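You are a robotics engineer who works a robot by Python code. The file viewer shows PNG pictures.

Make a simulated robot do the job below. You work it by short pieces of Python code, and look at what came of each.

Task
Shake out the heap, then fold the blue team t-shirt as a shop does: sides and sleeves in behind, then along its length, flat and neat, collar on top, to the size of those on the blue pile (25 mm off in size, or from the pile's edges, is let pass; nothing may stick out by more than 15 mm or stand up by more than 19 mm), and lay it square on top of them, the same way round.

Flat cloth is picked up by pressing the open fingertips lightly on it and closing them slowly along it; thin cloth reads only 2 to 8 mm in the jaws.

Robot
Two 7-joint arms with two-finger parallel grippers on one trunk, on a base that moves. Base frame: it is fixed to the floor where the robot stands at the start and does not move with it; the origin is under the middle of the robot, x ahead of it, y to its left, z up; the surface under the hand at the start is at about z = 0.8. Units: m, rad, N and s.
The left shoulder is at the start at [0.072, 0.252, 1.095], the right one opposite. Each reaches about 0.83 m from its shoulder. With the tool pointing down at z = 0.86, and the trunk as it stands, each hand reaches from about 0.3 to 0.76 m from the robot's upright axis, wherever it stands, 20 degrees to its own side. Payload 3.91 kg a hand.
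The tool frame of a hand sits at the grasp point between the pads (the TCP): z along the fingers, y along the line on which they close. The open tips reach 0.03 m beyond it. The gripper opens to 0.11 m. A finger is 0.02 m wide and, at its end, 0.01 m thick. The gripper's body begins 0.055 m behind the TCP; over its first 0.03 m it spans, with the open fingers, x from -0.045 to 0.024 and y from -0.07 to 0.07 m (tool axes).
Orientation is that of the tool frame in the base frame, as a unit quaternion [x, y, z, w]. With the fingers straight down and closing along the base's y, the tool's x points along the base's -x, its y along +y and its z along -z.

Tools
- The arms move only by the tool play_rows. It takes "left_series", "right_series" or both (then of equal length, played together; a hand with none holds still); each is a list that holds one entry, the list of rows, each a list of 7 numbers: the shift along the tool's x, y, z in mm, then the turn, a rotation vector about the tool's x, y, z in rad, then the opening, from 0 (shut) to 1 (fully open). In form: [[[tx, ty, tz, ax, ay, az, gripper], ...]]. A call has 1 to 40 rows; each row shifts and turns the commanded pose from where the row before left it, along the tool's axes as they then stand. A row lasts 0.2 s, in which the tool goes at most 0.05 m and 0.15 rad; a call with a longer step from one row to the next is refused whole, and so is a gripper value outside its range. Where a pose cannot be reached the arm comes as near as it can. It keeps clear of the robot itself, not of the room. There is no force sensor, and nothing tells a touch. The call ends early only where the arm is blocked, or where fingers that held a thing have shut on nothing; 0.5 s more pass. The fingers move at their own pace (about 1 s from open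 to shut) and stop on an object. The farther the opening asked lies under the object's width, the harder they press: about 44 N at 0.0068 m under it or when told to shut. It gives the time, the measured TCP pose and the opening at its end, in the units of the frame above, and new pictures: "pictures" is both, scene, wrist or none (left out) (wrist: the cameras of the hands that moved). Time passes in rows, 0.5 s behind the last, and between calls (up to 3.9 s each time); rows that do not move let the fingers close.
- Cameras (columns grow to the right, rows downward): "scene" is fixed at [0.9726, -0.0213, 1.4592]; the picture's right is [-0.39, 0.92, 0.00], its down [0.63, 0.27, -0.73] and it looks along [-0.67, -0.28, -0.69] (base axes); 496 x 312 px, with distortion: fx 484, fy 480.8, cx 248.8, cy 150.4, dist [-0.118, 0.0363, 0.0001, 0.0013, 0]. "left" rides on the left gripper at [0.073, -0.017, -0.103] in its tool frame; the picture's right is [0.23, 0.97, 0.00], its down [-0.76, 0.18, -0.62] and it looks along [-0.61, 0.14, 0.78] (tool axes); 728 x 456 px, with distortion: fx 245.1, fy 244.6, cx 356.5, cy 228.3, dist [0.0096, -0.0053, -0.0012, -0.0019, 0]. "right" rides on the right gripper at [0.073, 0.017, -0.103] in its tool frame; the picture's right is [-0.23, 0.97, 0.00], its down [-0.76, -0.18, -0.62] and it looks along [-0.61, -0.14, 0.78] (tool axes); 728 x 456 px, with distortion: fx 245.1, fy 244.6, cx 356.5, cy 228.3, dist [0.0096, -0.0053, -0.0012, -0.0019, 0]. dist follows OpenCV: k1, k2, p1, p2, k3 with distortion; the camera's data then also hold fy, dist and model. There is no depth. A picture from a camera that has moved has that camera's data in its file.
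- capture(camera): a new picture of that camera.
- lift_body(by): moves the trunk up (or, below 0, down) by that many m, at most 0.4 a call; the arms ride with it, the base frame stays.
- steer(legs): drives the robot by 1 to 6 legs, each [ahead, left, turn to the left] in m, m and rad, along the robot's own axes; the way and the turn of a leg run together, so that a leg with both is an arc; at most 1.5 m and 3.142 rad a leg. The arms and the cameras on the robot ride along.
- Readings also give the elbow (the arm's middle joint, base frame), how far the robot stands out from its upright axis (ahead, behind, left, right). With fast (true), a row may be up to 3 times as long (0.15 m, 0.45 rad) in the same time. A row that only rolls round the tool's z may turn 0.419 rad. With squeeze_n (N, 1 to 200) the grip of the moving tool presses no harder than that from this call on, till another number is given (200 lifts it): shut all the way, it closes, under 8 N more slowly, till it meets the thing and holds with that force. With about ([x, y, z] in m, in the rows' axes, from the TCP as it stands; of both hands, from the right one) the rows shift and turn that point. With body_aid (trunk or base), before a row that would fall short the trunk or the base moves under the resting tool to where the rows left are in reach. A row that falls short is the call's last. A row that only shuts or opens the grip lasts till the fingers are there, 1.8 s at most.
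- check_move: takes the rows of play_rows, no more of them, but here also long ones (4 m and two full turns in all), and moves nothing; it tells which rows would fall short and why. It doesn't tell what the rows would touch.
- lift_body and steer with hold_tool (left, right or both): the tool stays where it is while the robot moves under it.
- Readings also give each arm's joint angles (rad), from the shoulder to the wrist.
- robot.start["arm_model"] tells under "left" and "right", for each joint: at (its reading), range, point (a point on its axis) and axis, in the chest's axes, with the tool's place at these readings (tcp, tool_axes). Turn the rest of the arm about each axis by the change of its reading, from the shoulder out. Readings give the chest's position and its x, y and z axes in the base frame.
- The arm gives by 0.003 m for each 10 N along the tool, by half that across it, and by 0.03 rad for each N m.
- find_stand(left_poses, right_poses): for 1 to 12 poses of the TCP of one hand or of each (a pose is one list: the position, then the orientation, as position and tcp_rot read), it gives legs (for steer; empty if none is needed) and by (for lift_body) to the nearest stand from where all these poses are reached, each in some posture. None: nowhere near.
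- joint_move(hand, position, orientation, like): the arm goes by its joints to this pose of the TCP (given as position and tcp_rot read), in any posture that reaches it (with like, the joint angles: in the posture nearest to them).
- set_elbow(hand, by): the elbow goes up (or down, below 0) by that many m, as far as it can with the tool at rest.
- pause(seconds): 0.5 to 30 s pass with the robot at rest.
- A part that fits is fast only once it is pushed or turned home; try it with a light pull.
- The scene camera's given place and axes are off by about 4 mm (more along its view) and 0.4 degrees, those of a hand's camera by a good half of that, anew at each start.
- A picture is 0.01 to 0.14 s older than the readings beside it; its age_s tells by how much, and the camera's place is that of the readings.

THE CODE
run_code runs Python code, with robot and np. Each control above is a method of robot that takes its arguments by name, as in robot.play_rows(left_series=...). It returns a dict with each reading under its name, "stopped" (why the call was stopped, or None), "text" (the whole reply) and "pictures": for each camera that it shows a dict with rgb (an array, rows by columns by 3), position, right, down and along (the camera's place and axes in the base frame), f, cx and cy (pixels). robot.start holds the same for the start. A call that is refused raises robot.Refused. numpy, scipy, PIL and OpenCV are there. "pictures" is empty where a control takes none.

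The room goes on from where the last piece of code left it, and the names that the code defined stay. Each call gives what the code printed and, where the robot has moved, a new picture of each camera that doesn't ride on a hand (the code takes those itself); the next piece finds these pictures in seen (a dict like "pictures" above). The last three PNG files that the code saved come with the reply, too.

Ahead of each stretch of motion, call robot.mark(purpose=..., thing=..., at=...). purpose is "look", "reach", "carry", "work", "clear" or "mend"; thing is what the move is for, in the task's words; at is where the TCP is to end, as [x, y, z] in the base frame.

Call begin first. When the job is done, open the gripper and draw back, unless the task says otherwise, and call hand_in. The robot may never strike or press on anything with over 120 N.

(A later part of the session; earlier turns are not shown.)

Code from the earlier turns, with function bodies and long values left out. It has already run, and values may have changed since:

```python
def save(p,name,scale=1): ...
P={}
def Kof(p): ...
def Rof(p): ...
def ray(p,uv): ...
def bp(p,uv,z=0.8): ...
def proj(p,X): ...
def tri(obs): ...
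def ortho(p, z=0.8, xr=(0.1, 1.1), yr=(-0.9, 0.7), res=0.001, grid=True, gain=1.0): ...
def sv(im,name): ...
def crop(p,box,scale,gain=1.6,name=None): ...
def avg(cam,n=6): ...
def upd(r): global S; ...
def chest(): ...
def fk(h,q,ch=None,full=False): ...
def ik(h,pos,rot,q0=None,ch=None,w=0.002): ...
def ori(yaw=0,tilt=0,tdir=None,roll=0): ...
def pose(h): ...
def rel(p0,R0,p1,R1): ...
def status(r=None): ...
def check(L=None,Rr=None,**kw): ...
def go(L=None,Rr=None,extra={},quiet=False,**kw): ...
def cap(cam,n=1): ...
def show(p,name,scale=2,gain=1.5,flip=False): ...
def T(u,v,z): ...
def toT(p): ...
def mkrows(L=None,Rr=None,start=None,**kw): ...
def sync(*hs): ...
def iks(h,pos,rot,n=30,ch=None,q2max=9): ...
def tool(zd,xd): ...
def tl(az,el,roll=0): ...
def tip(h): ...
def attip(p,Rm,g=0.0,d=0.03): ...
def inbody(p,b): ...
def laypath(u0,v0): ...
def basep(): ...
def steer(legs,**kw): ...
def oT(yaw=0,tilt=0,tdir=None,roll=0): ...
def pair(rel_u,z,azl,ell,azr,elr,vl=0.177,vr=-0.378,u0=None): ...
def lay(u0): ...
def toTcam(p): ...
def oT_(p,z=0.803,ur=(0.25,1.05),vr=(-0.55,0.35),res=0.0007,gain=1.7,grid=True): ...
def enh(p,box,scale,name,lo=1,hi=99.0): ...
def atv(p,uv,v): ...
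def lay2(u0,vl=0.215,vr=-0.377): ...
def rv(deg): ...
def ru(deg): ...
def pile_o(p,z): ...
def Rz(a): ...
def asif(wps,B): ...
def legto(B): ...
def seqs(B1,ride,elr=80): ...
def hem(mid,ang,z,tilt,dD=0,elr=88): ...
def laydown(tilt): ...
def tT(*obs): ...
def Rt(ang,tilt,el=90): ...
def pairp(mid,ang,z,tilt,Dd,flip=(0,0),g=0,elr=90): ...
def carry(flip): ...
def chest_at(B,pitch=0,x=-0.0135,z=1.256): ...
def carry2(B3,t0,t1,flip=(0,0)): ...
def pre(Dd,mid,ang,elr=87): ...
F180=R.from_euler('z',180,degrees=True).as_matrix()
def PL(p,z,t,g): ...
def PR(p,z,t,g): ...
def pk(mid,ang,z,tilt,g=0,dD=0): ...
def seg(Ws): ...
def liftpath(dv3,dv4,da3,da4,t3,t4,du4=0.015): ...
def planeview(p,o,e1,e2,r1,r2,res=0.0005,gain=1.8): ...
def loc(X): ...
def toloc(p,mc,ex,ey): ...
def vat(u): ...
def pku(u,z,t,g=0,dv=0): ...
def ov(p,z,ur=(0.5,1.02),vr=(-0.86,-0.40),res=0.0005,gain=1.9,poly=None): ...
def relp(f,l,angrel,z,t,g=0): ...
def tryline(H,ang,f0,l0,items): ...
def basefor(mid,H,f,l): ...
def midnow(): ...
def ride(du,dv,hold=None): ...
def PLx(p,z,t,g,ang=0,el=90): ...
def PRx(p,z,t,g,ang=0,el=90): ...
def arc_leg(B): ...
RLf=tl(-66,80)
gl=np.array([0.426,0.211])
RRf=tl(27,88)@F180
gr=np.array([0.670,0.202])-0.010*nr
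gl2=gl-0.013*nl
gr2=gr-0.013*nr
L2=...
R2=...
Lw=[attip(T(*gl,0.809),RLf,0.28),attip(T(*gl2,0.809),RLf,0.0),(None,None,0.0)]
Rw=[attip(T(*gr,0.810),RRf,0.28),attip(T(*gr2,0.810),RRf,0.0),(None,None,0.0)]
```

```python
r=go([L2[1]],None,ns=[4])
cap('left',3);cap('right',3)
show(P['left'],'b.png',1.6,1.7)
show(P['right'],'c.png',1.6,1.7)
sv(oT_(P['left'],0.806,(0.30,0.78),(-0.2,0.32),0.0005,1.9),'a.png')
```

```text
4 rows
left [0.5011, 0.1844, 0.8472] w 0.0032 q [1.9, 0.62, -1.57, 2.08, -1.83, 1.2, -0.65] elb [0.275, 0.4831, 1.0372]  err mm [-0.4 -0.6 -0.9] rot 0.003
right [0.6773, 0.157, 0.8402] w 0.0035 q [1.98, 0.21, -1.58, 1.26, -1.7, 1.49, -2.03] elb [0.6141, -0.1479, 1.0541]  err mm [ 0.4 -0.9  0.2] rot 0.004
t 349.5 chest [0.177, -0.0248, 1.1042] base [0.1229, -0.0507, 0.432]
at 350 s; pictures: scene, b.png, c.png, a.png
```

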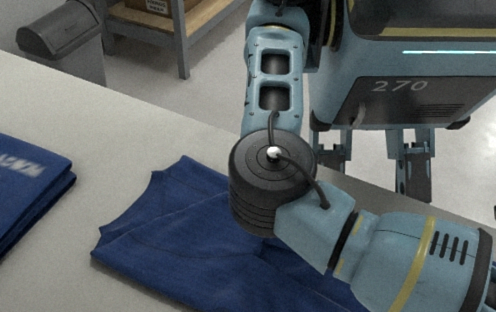

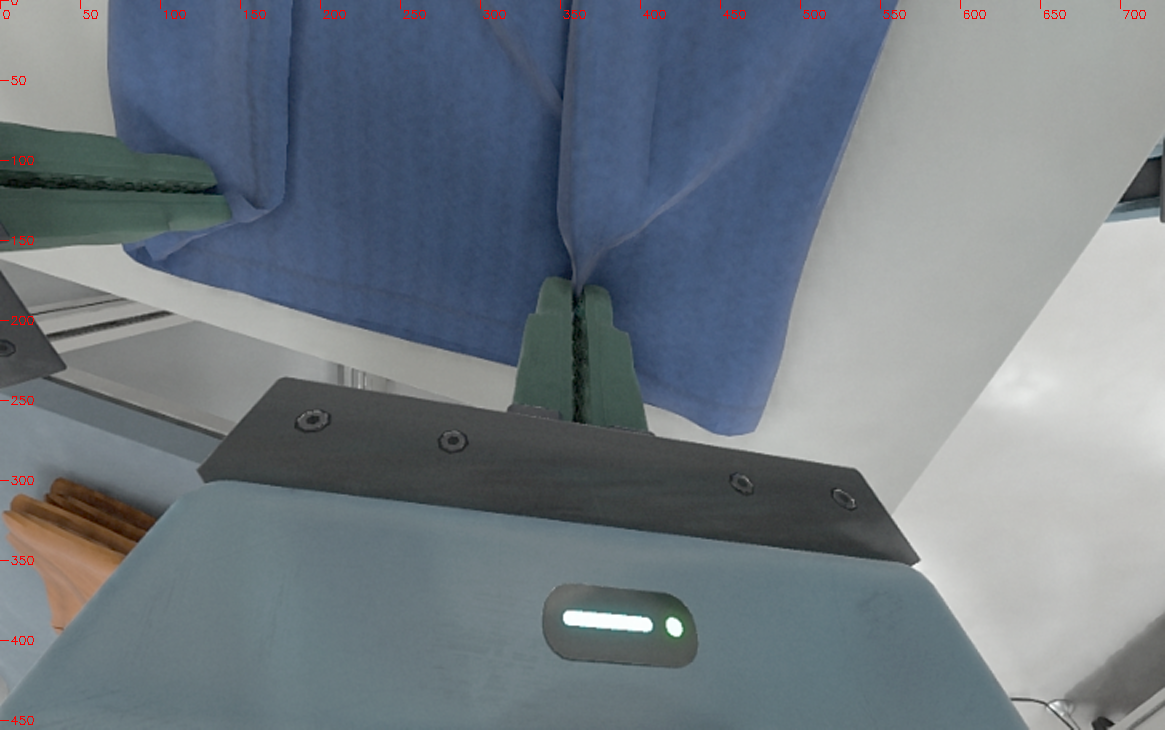

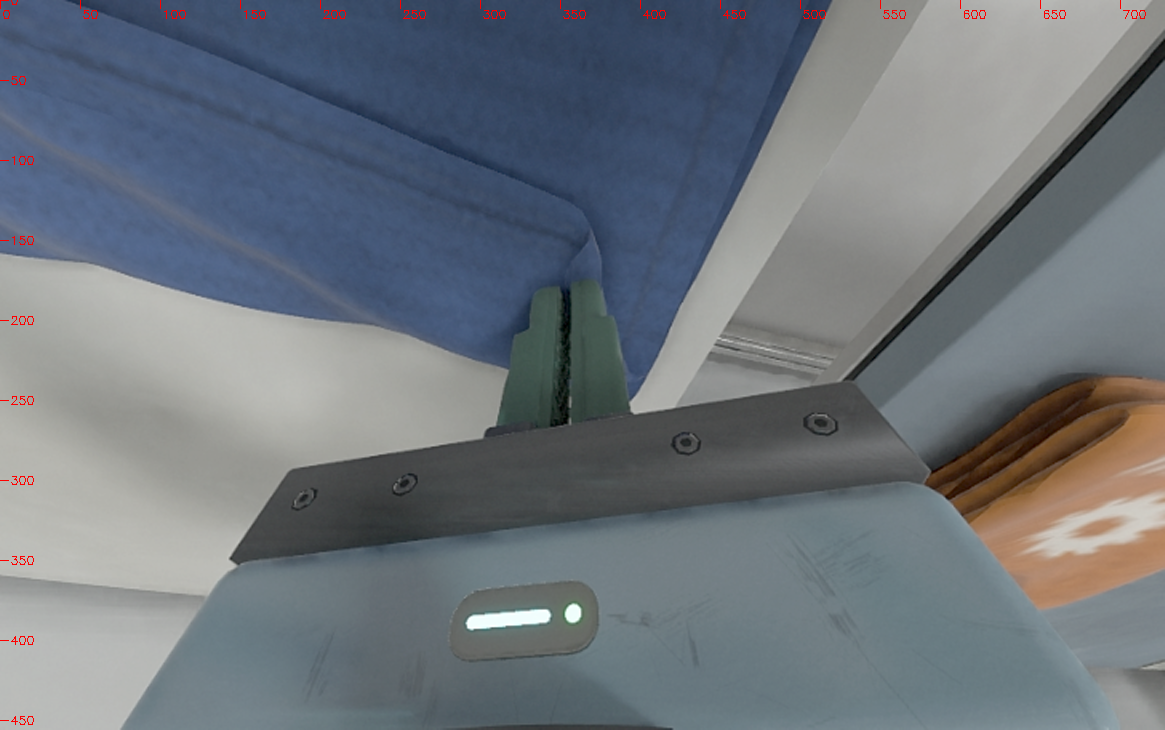

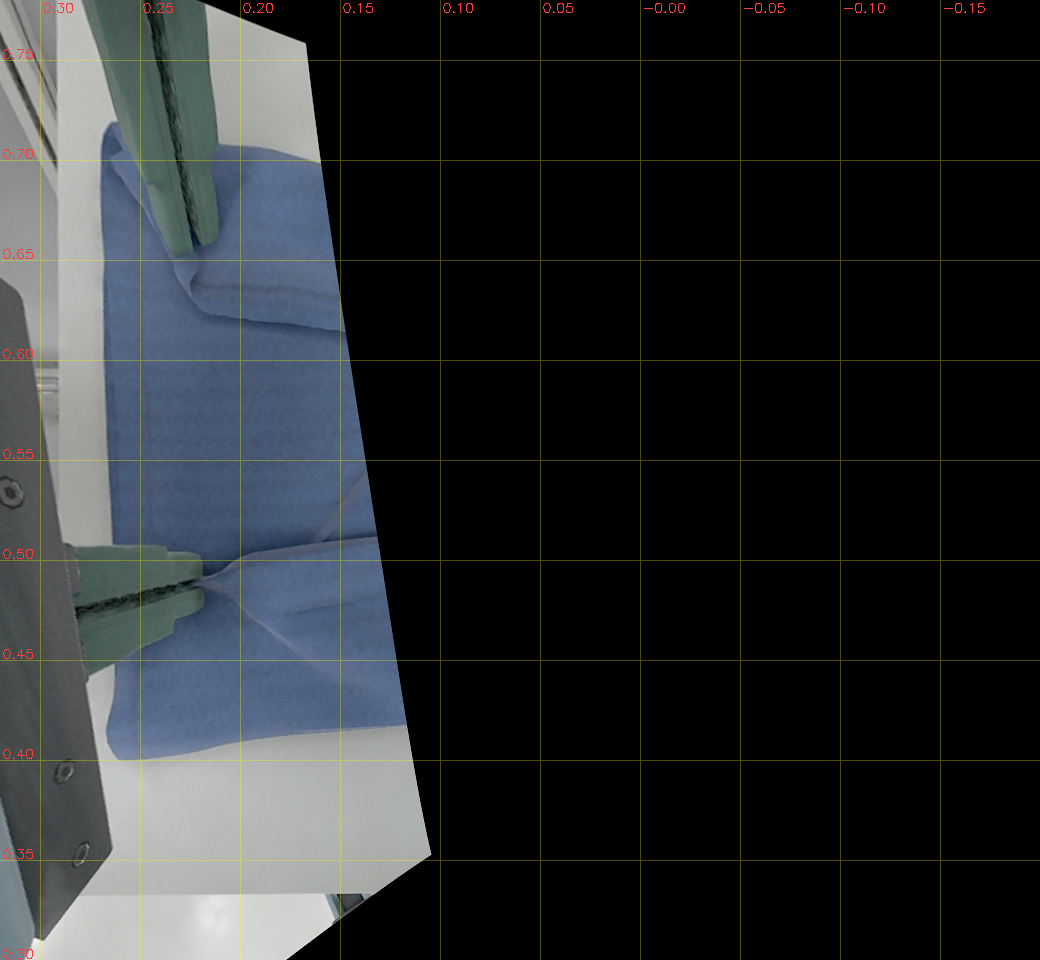

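```python
RL3=rv(-15)@tl(-90,76)
La=[attip(T(0.514,0.228,0.823),RL3,0)]
Lb=[attip(T(0.520,0.228,0.823),RL3,0.2),attip(T(0.535,0.228,0.828),RL3,0.25),attip(T(0.50,0.228,0.87),RL3,0.25),attip(T(0.42,0.21,0.93),rv(-15)@tl(-90,70),0.3)]
rr=check(La+Lb,None,ns=[2,2,1,2,3])
print(toT(pose('right')[0]))
if 'short' not in rr['text']:
    r=go(La,None,ns=[2])
    cap('left',3)
    show(P['left'],'b.png',1.6,1.7)
    sv(oT_(P['left'],0.806,(0.30,0.78),(-0.2,0.32),0.0005,1.9),'a.png')
```

```text
10 rows: every row is in reach
[0.65913254 0.22119807 0.8402    ]
2 rows
left [0.5264, 0.185, 0.8508] w 0.0032 q [1.9, 0.57, -1.55, 1.98, -1.8, 1.21, -0.7] elb [0.2879, 0.473, 1.038]  err mm [-0.3 -0.6 -0.3] rot 0.005
right [0.6768, 0.1576, 0.8402] w 0.0035 q [1.98, 0.21, -1.58, 1.26, -1.7, 1.49, -2.03] elb [0.614, -0.1469, 1.0541]  err mm [-0.1 -0.3  0.2] rot 0.004
t 350.5 chest [0.1769, -0.0249, 1.1043] base [0.1229, -0.0507, 0.432]
at 350 s; pictures: scene, b.png, a.png
```

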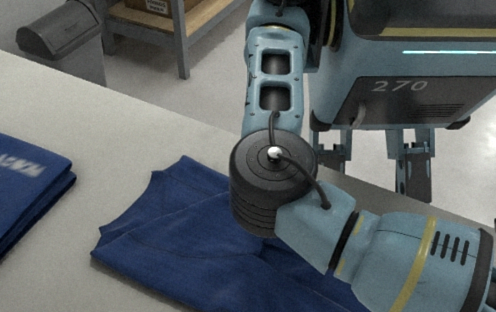

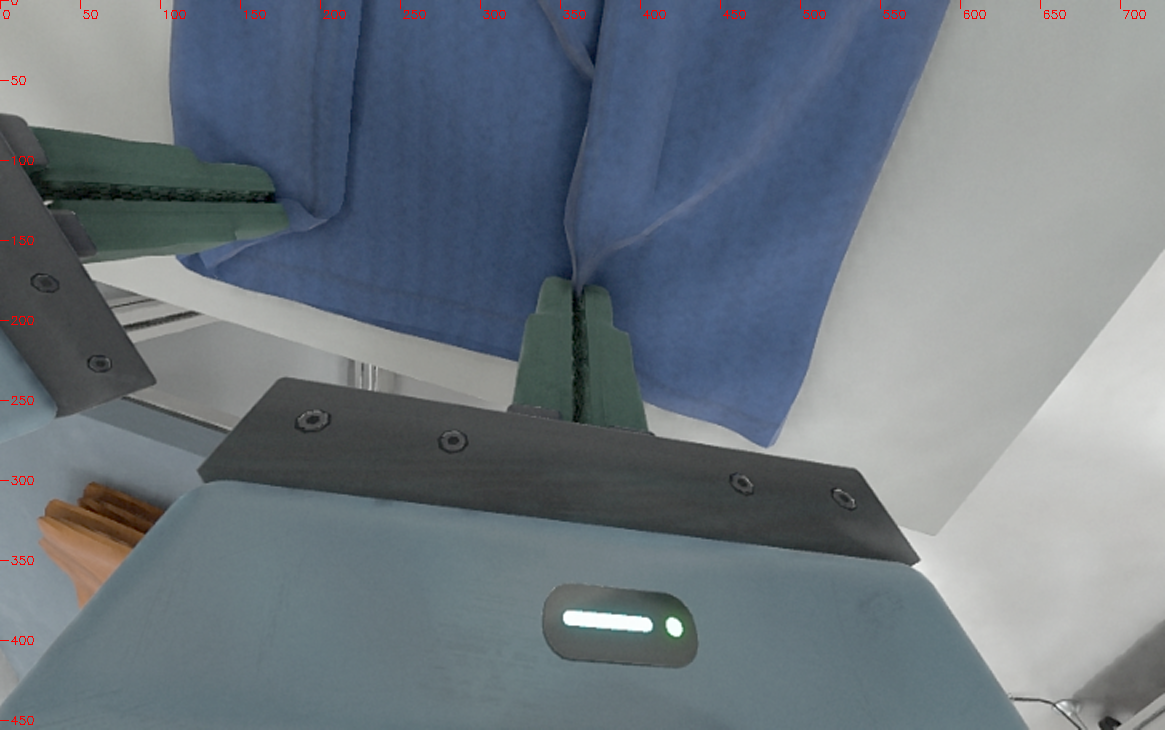

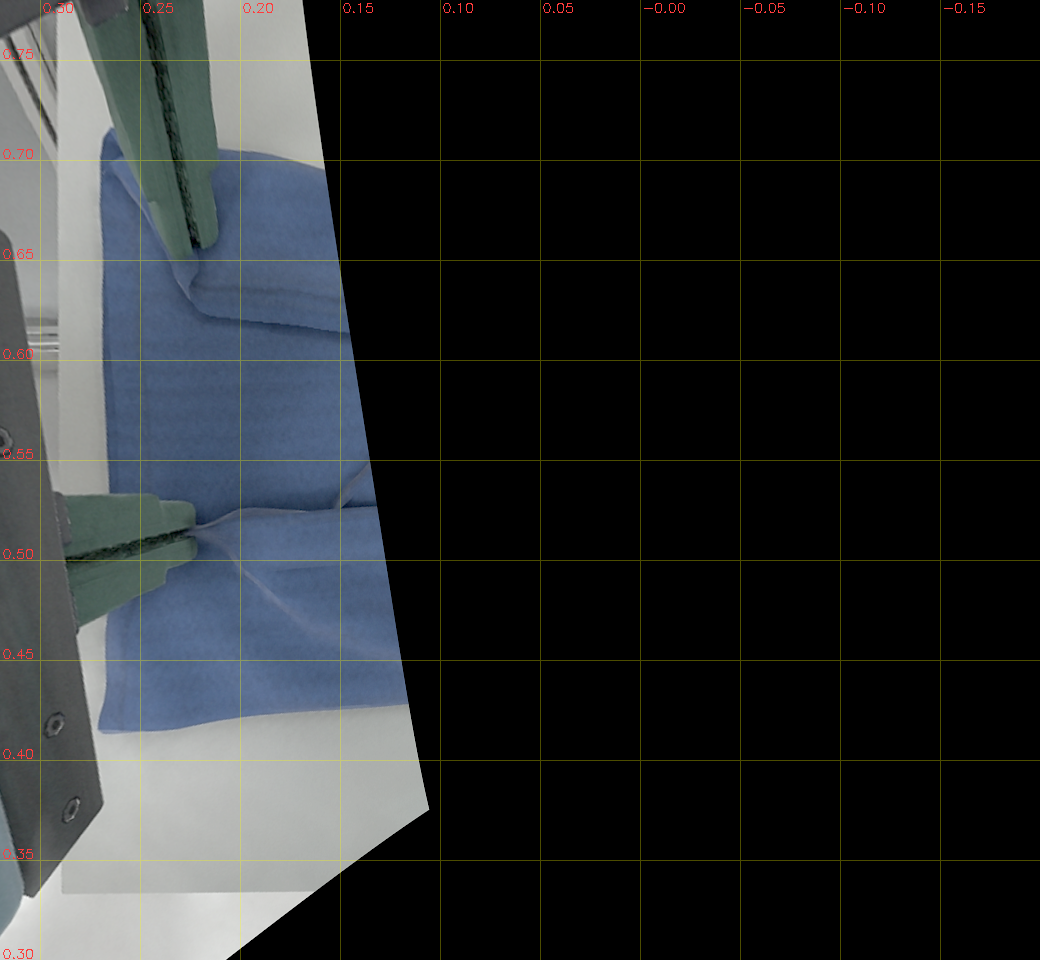

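```python
Lb=[attip(T(0.518,0.228,0.823),RL3,0.2),attip(T(0.528,0.228,0.829),RL3,0.22),attip(T(0.505,0.228,0.87),RL3,0.25),attip(T(0.42,0.20,0.95),rv(-15)@tl(-75,70),0.3)]
robot.mark(purpose="clear",thing="near hem flap of the blue t-shirt",at=[float(x) for x in Lb[-1][0]])
rr=check(Lb,None,ns=[2,1,2,3])
if 'short' not in rr['text']:
    r=go(Lb,None,ns=[2,1,2,3])
    robot.mark(purpose="work",thing="far hem flap of the blue t-shirt",at=[float(x) for x in R2[-1][0]])
    r=go(None,[R2[3]],ns=[4])
    cap('left',3);cap('right',3)
    show(P['left'],'b.png',1.6,1.7)
    show(P['right'],'c.png',1.6,1.7)
    sv(oT_(P['left'],0.806,(0.30,0.78),(-0.2,0.32),0.0005,1.9),'a.png')
```

```text
8 rows: every row is in reach
8 rows
left [0.4272, 0.169, 0.9759] w 0.0327 q [2.05, 0.77, -1.33, 2.4, -1.6, 1.28, -0.22] elb [0.238, 0.5101, 1.0901]  err mm [-1.2 -0.6 -0.6] rot 0.004
right [0.6771, 0.1575, 0.8401] w 0.0035 q [1.97, 0.21, -1.58, 1.26, -1.7, 1.49, -2.03] elb [0.614, -0.1469, 1.0541]  err mm [ 0.2 -0.4  0.1] rot 0.004
t 352.7 chest [0.177, -0.025, 1.1052] base [0.1229, -0.0507, 0.432]
4 rows
left [0.4273, 0.169, 0.9756] w 0.0327 q [2.05, 0.77, -1.33, 2.4, -1.6, 1.28, -0.22] elb [0.238, 0.5101, 1.0901]  err mm [-1.1 -0.6 -0.9] rot 0.004
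right [0.6492, 0.1756, 0.9008] w 0.0035 q [2.06, 0.17, -1.53, 1.31, -1.64, 1.58, -1.95] elb [0.6111, -0.134, 1.0839]  err mm [ 0.3 -0.5  0.8] rot 0.002
t 353.9 chest [0.1768, -0.025, 1.1052] base [0.1229, -0.0507, 0.432]
at 354 s; pictures: scene, b.png, c.png, a.png
```

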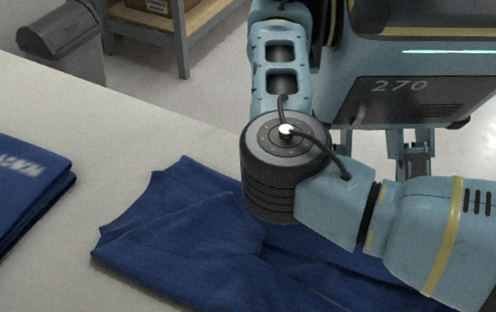

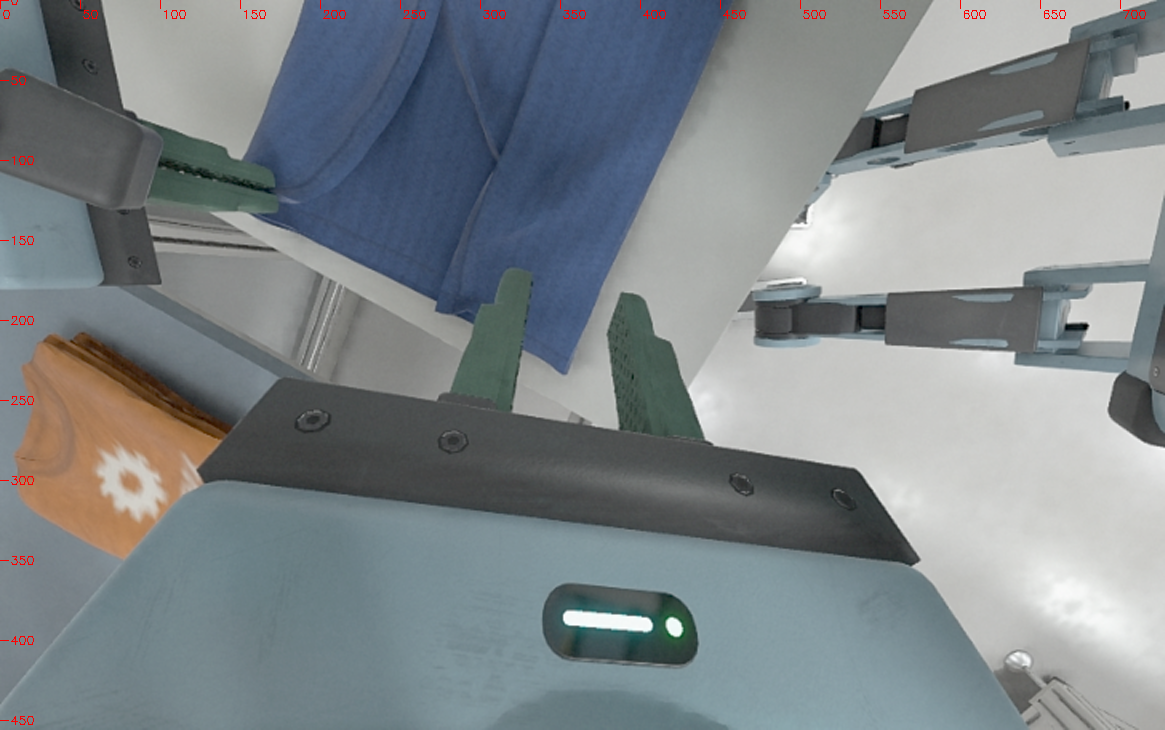

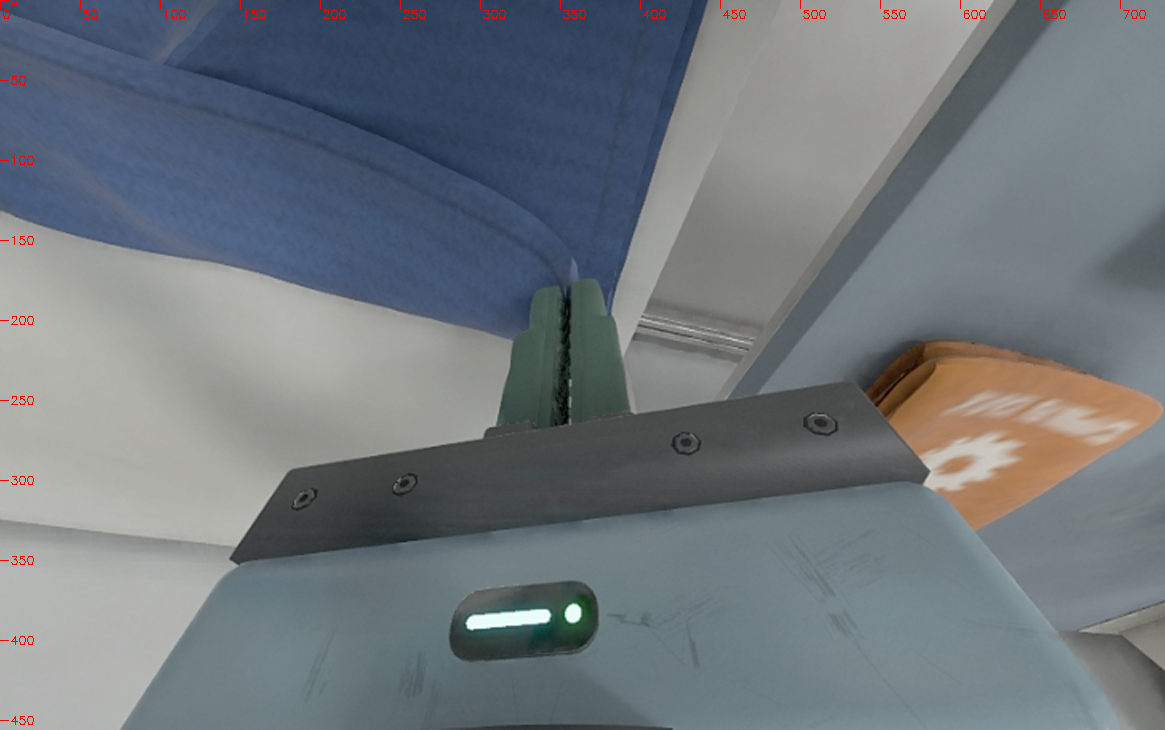

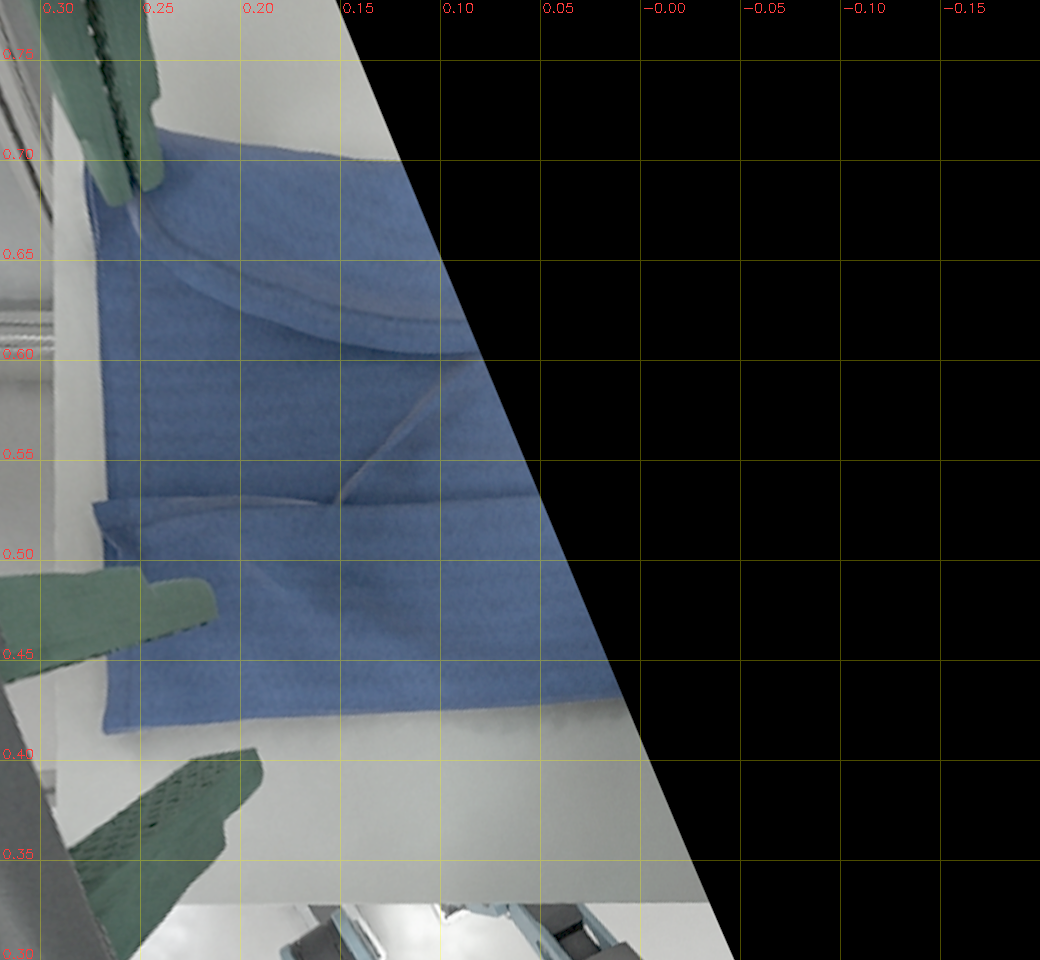

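```python
RR3=tl(42,88)@F180
Ra=[attip(T(0.600,0.247,0.852),tl(36,88)@F180,0),attip(T(0.568,0.250,0.822),RR3,0)]
rr=check(None,Ra,ns=[2,3])
if 'short' not in rr['text']:
    r=go(None,Ra,ns=[2,3])
    cap('left',3);cap('right',3)
    show(P['left'],'b.png',1.6,1.7)
    sv(oT_(P['right'],0.806,(0.30,0.78),(-0.2,0.32),0.0005,1.9),'c.png')
    sv(oT_(P['left'],0.806,(0.30,0.78),(-0.2,0.32),0.0005,1.9),'a.png')
```

```text
5 rows: every row is in reach
5 rows
left [0.4274, 0.169, 0.9757] w 0.0327 q [2.05, 0.77, -1.33, 2.4, -1.6, 1.28, -0.22] elb [0.238, 0.5101, 1.0901]  err mm [-1.  -0.6 -0.8] rot 0.004
right [0.5889, 0.1936, 0.8519] w 0.0035 q [1.99, 0.12, -1.59, 1.42, -1.71, 1.51, -2.04] elb [0.6031, -0.1181, 1.0581]  err mm [ 0.4 -0.2 -0.1] rot 0.006
t 355.6 chest [0.1769, -0.025, 1.1052] base [0.1229, -0.0507, 0.432]
at 356 s; pictures: scene, b.png, c.png, a.png
```

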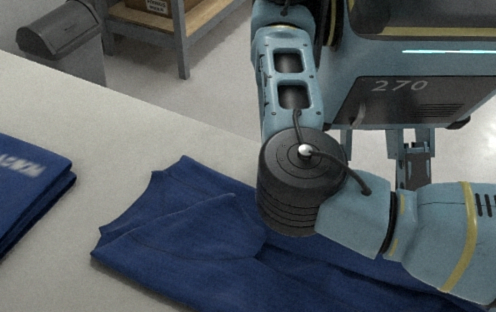

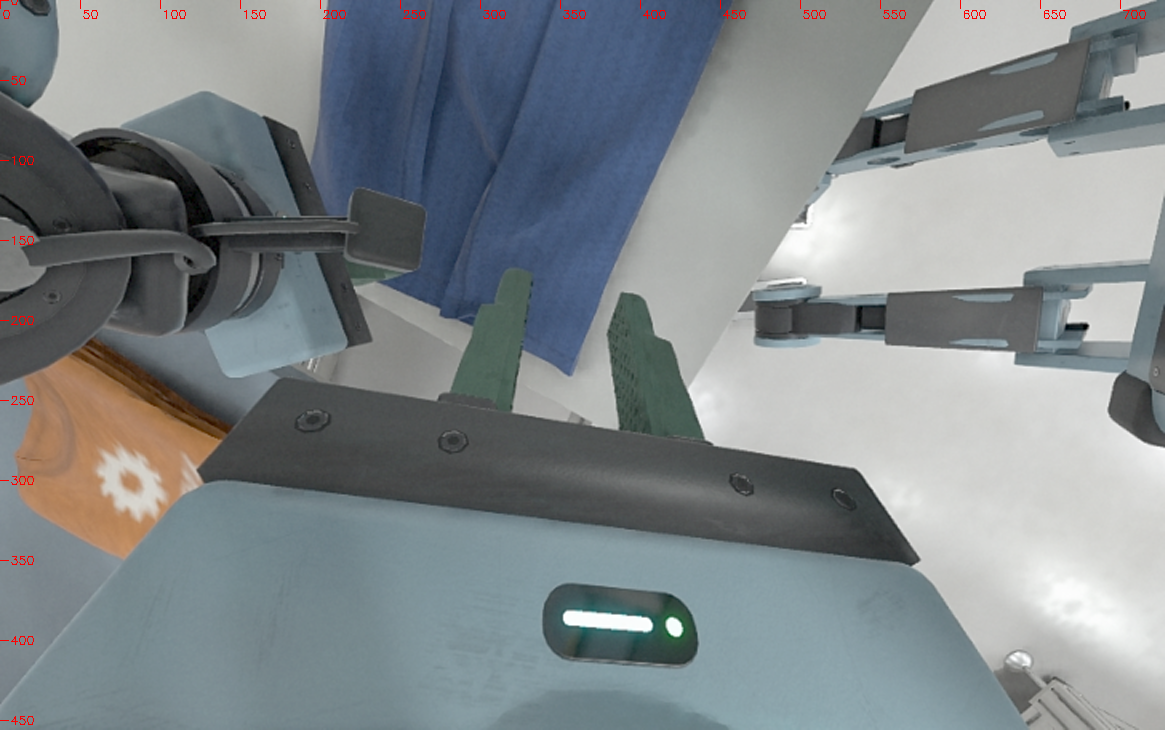

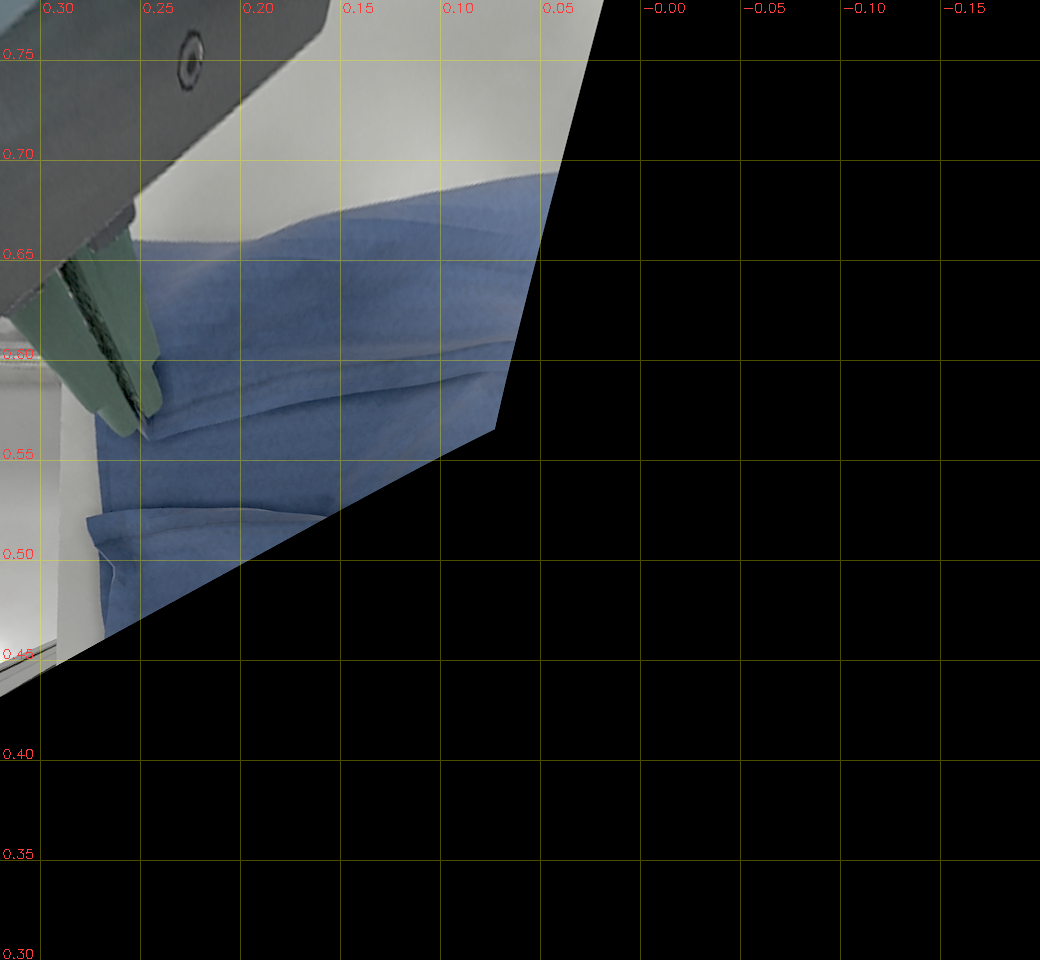

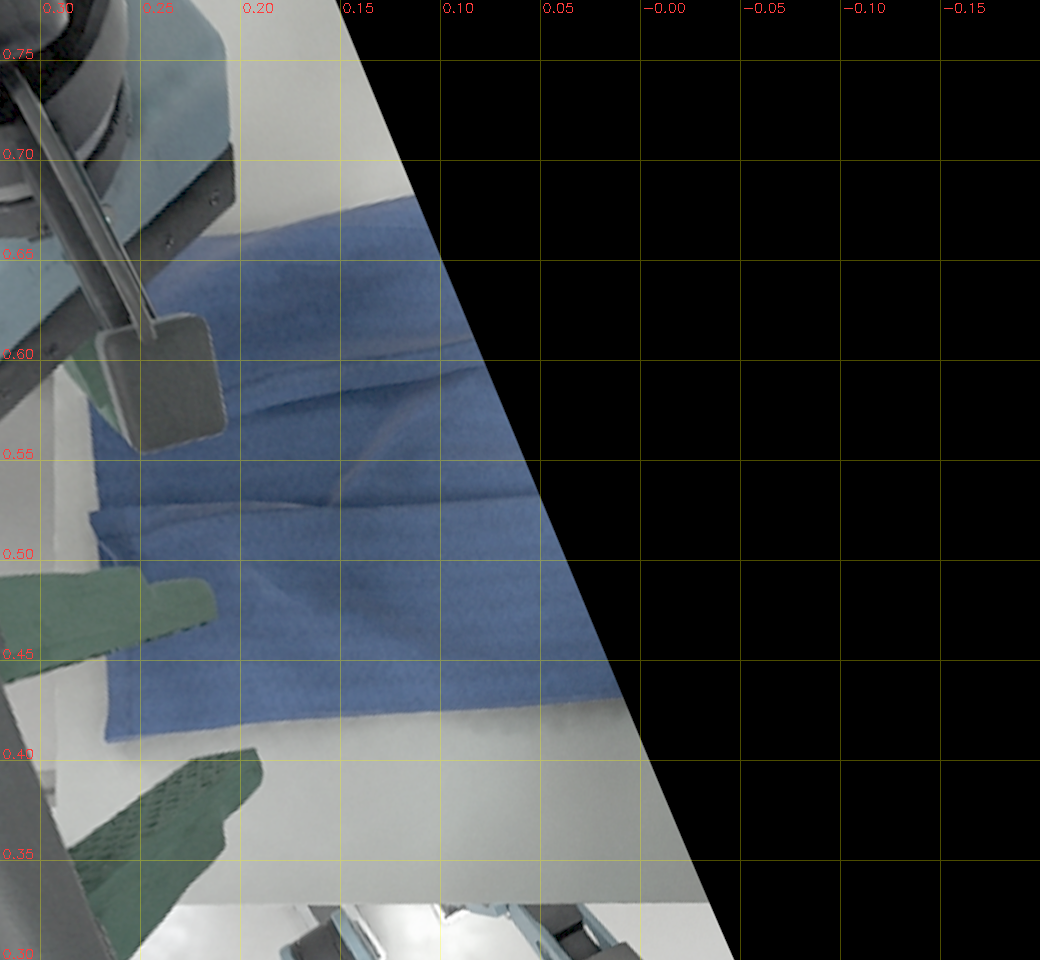

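```python
Rb=[attip(T(0.579,0.251,0.822),RR3,0),attip(T(0.577,0.254,0.822),RR3,0.2),attip(T(0.566,0.270,0.827),RR3,0.22),attip(T(0.575,0.272,0.87),tl(35,88)@F180,0.28)]
Rc=[PRx((0.650,0.262),0.90,-7,0.33,0,88)]
Lc=[PLx((0.428,0.255),0.90,-7,0.33,0,90)]
rr=check([(None,None,None)]*4+Lc,Rb+Rc,ns=[1,2,1,2,9])
# reach of the pinch itself
Lp=[PLx((0.431,0.258),0.805,-7,0.33),PLx((0.431,0.243),0.805,-10,0)]
Rp=[PRx((0.647,0.262),0.805,-7,0.33,0,88),PRx((0.647,0.247),0.805,-10,0,0,88)]
rr=check([(None,None,None)]*4+Lc+Lp,Rb+Rc+Rp,ns=[1,2,1,2,9,3,5])
```

```text
17 rows: every row is in reach
25 rows: every row is in reach
at 356 s; pictures: scene
```

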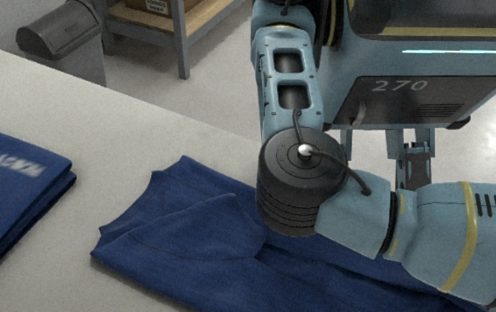

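```python
robot.mark(purpose="clear",thing="far hem flap of the blue t-shirt",at=[float(x) for x in Rb[-1][0]])
r=go(None,Rb,ns=[1,2,1,2])
robot.mark(purpose="reach",thing="hem corners of the blue t-shirt",at=[float(x) for x in Rp[0][0]])
r=go(Lc,Rc,ns=[9])
cap('left',3);cap('right',3)
show(P['left'],'b.png',1.6,1.7)
sv(oT_(P['right'],0.806,(0.30,0.78),(-0.2,0.32),0.0005,1.9),'c.png')
sv(oT_(P['left'],0.806,(0.30,0.78),(-0.2,0.32),0.0005,1.9),'a.png')
```

```text
6 rows
left [0.4272, 0.1692, 0.9756] w 0.0327 q [2.05, 0.77, -1.33, 2.4, -1.6, 1.28, -0.22] elb [0.238, 0.5101, 1.0901]  err mm [-1.2 -0.4 -0.9] rot 0.004
right [0.5972, 0.2147, 0.9005] w 0.0304 q [2.06, 0.05, -1.53, 1.31, -1.65, 1.58, -1.98] elb [0.596, -0.098, 1.0828]  err mm [-0.3 -0.4  0.5] rot 0.002
t 357.3 chest [0.1767, -0.0248, 1.1052] base [0.1229, -0.0507, 0.432]
11 rows
left [0.4507, 0.2162, 0.9292] w 0.0357 q [2.08, 0.64, -1.48, 2.12, -1.47, 1.55, 0.96] elb [0.274, 0.4889, 1.0939]  err mm [-0.1 -0.2 -0.6] rot 0.005
right [0.6716, 0.2018, 0.9301] w 0.0364 q [2.12, -0.04, -1.54, 0.91, -1.61, 1.73, -1.67] elb [0.581, -0.07, 1.106]  err mm [ 0.2 -0.4  0.3] rot 0.005
t 360.0 chest [0.1769, -0.0252, 1.1058] base [0.1229, -0.0507, 0.432]
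at 360 s; pictures: scene, b.png, c.png, a.png
```

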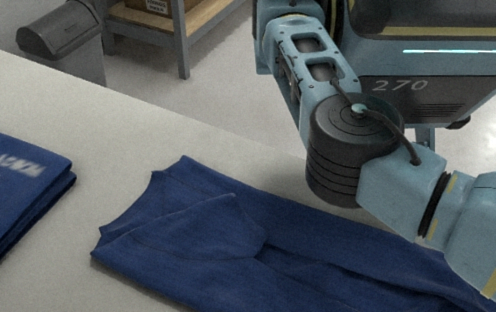

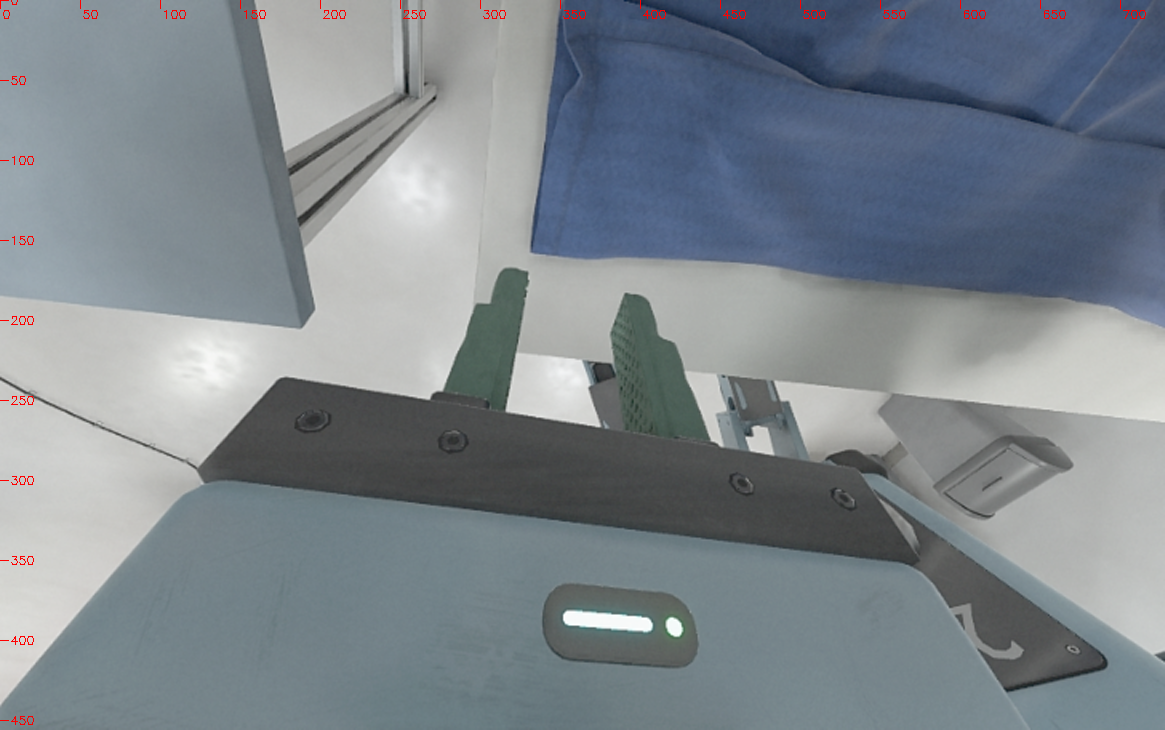

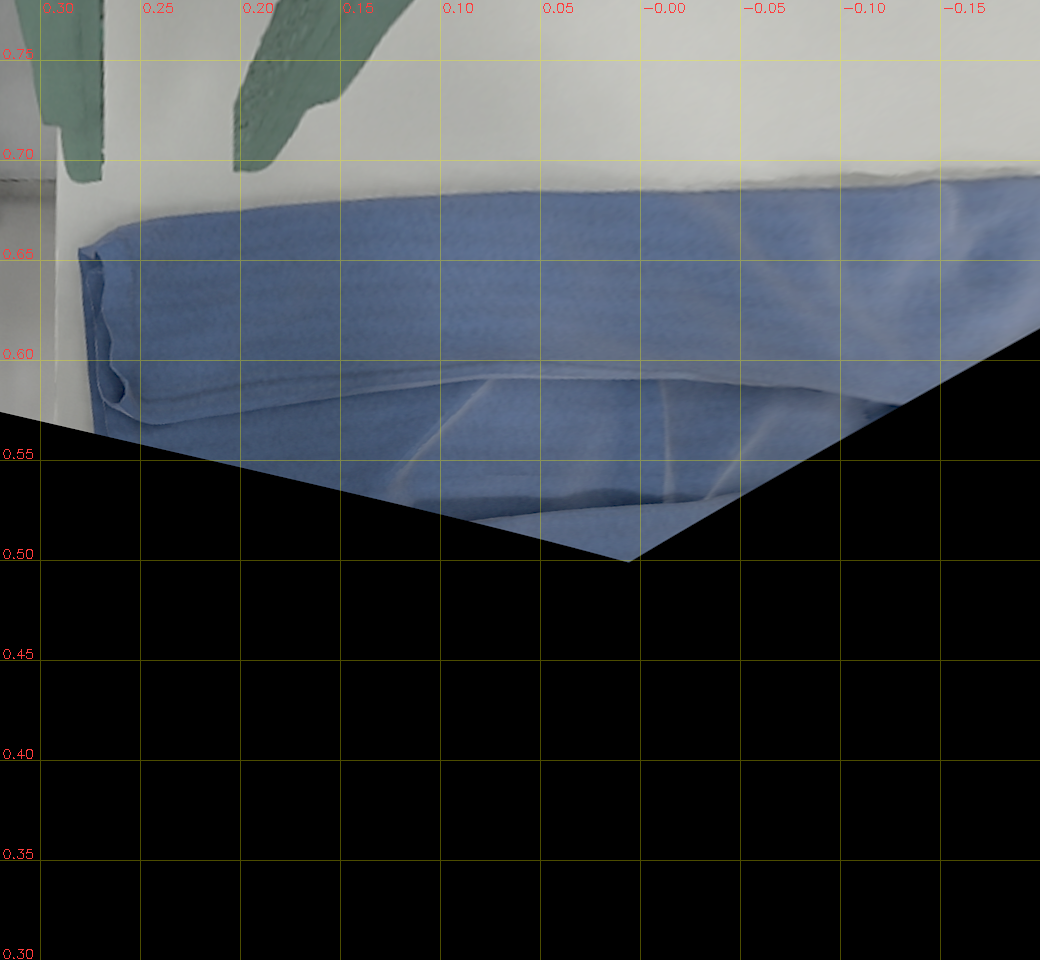

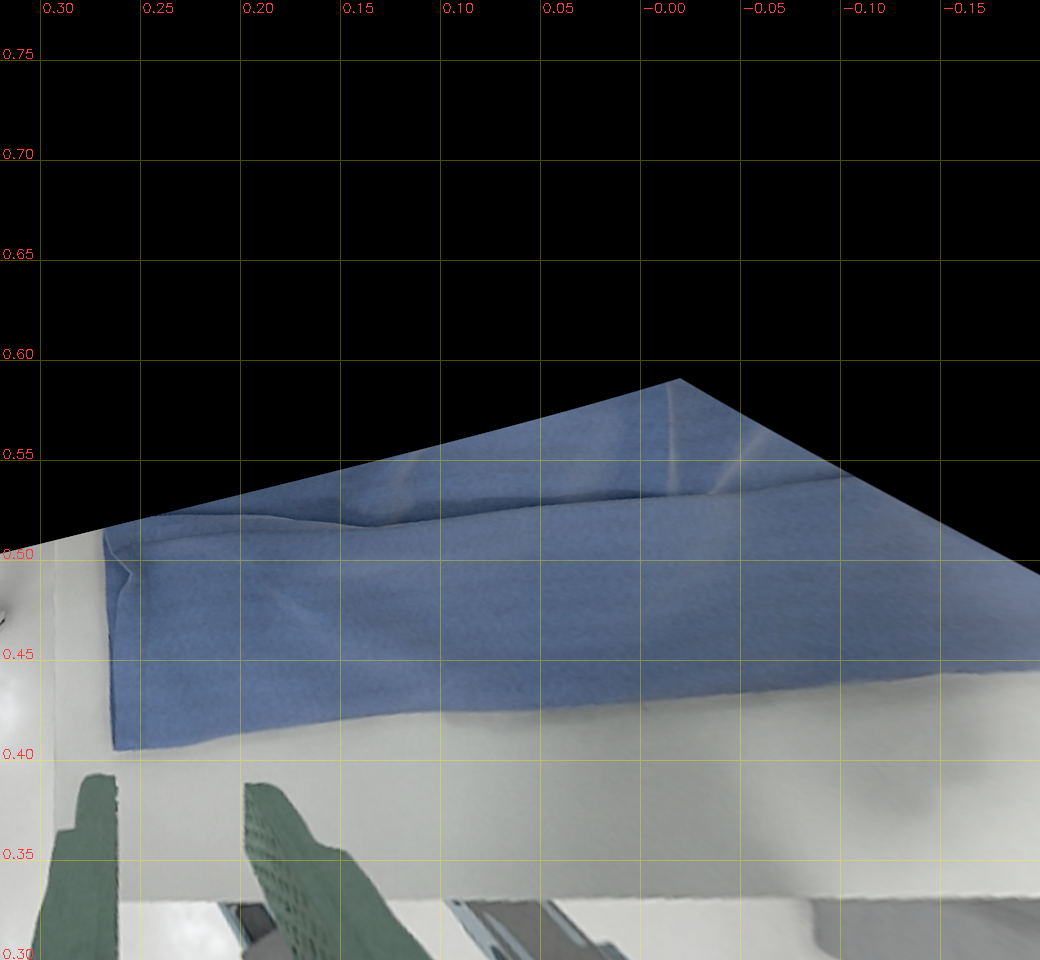

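```python
Lp=[PLx((0.428,0.256),0.83,-7,0.33),PLx((0.428,0.256),0.8055,-7,0.33)]
Rp=[PRx((0.644,0.2635),0.83,-7,0.35,0,88),PRx((0.644,0.2635),0.8065,-7,0.35,0,88)]
rr=check(Lp,Rp,ns=[2,2])
if 'short' not in rr['text']:
    r=go(Lp,Rp,ns=[2,2])
    cap('left',3);cap('right',3)
    crop(P['left'],(230,60,500,280),4,1.8,'b.png')
    crop(P['right'],(230,60,500,280),4,1.8,'c.png')
```

```text
4 rows: every row is in reach
4 rows
left [0.4508, 0.2171, 0.8353] w 0.0357 q [1.93, 0.64, -1.61, 2.09, -1.69, 1.42, 0.93] elb [0.2699, 0.4869, 1.047]  err mm [-0.1 -0.3  0. ] rot 0.007
right [0.666, 0.2036, 0.837] w 0.0394 q [1.98, -0.05, -1.61, 0.9, -1.69, 1.6, -1.66] elb [0.576, -0.067, 1.057]  err mm [ 0.4 -0.7  0.7] rot 0.002
t 361.2 chest [0.1768, -0.0252, 1.1056] base [0.1229, -0.0507, 0.432]
at 361 s; pictures: scene, b.png, c.png
```

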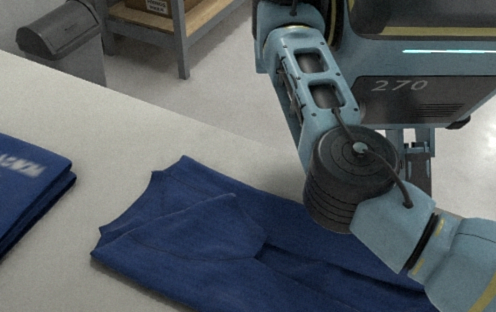

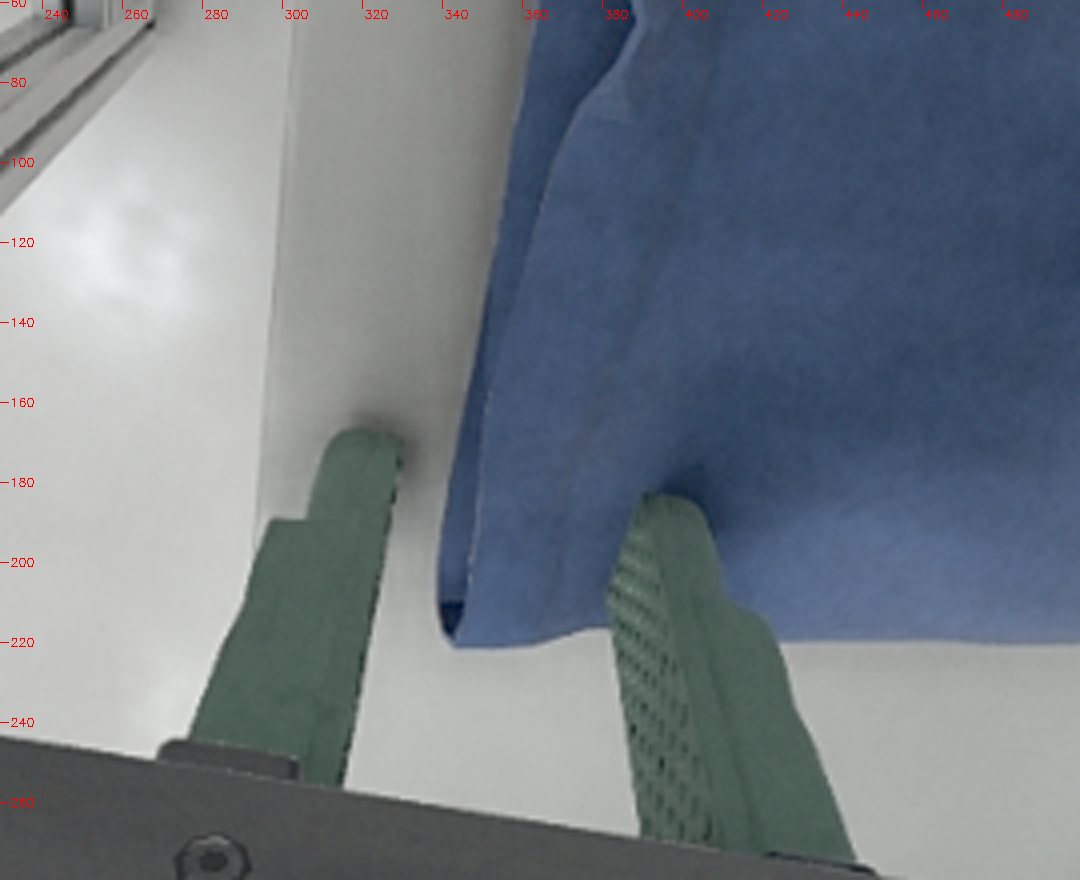

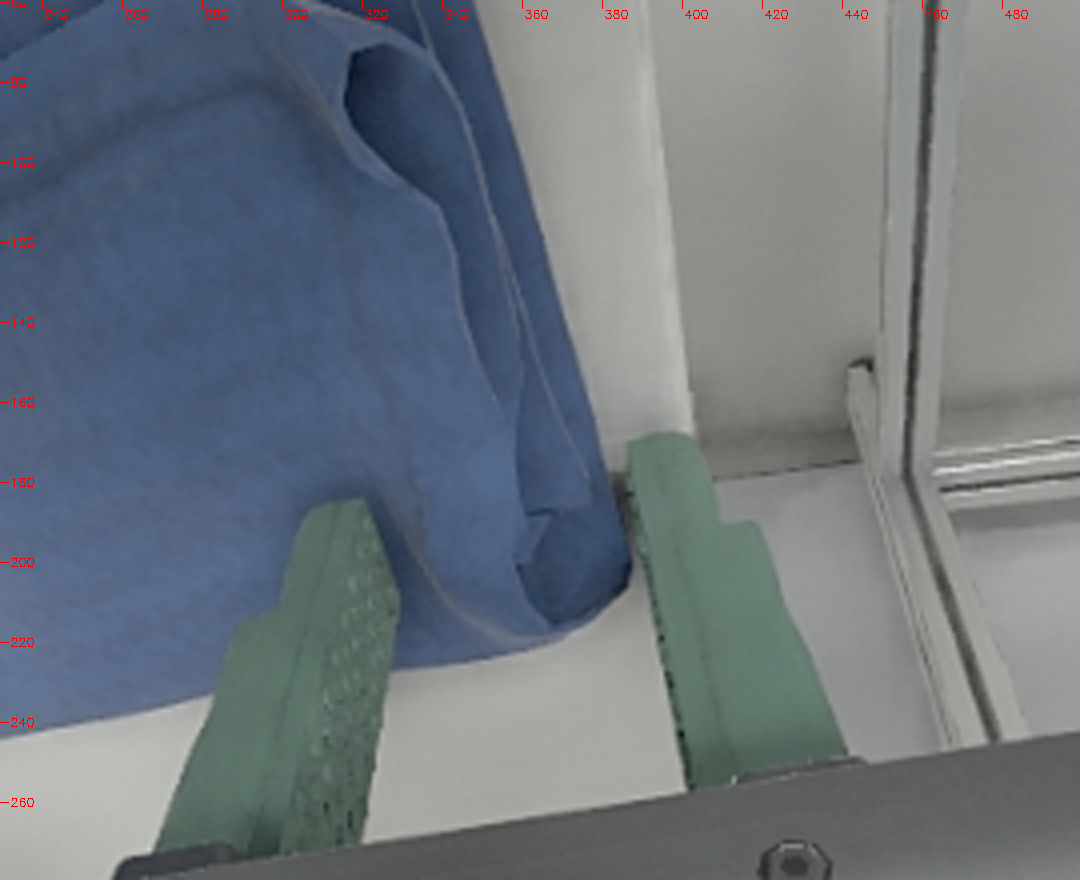

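```python
Lq=[PLx((0.428,0.256),0.8043,-7,0.33),PLx((0.428,0.2405),0.8038,-10,0),(None,None,0)]
Rq=[PRx((0.644,0.263),0.8048,-7,0.35,0,88),PRx((0.644,0.2455),0.8042,-10,0,0,88),(None,None,0)]
robot.mark(purpose="work",thing="hem corners of the blue t-shirt",at=[float(x) for x in Rq[1][0]])
r=go(Lq,Rq,ns=[1,6,1])
cap('left',3);cap('right',3)
crop(P['left'],(230,60,500,280),4,1.8,'b.png')
crop(P['right'],(230,60,500,280),4,1.8,'c.png')
cap('scene',4); sv(oT_(P['scene'],0.806,(0.30,0.85),(-0.55,0.2),0.0007,1.9),'a.png')
```

```text
8 rows
left [0.4498, 0.2035, 0.8352] w 0.0037 q [1.91, 0.63, -1.59, 2.09, -1.67, 1.39, 0.93] elb [0.272, 0.485, 1.041]  err mm [ 0.2 -0.1  1.9] rot 0.005
right [0.6645, 0.1877, 0.8344] w 0.0037 q [1.98, -0.03, -1.62, 0.94, -1.68, 1.64, -1.65] elb [0.581, -0.075, 1.0561]  err mm [ 0.5 -0.2  0.7] rot 0.001
t 363.0 chest [0.1766, -0.0253, 1.1056] base [0.1229, -0.0507, 0.432]
at 363 s; pictures: scene, b.png, c.png, a.png
```

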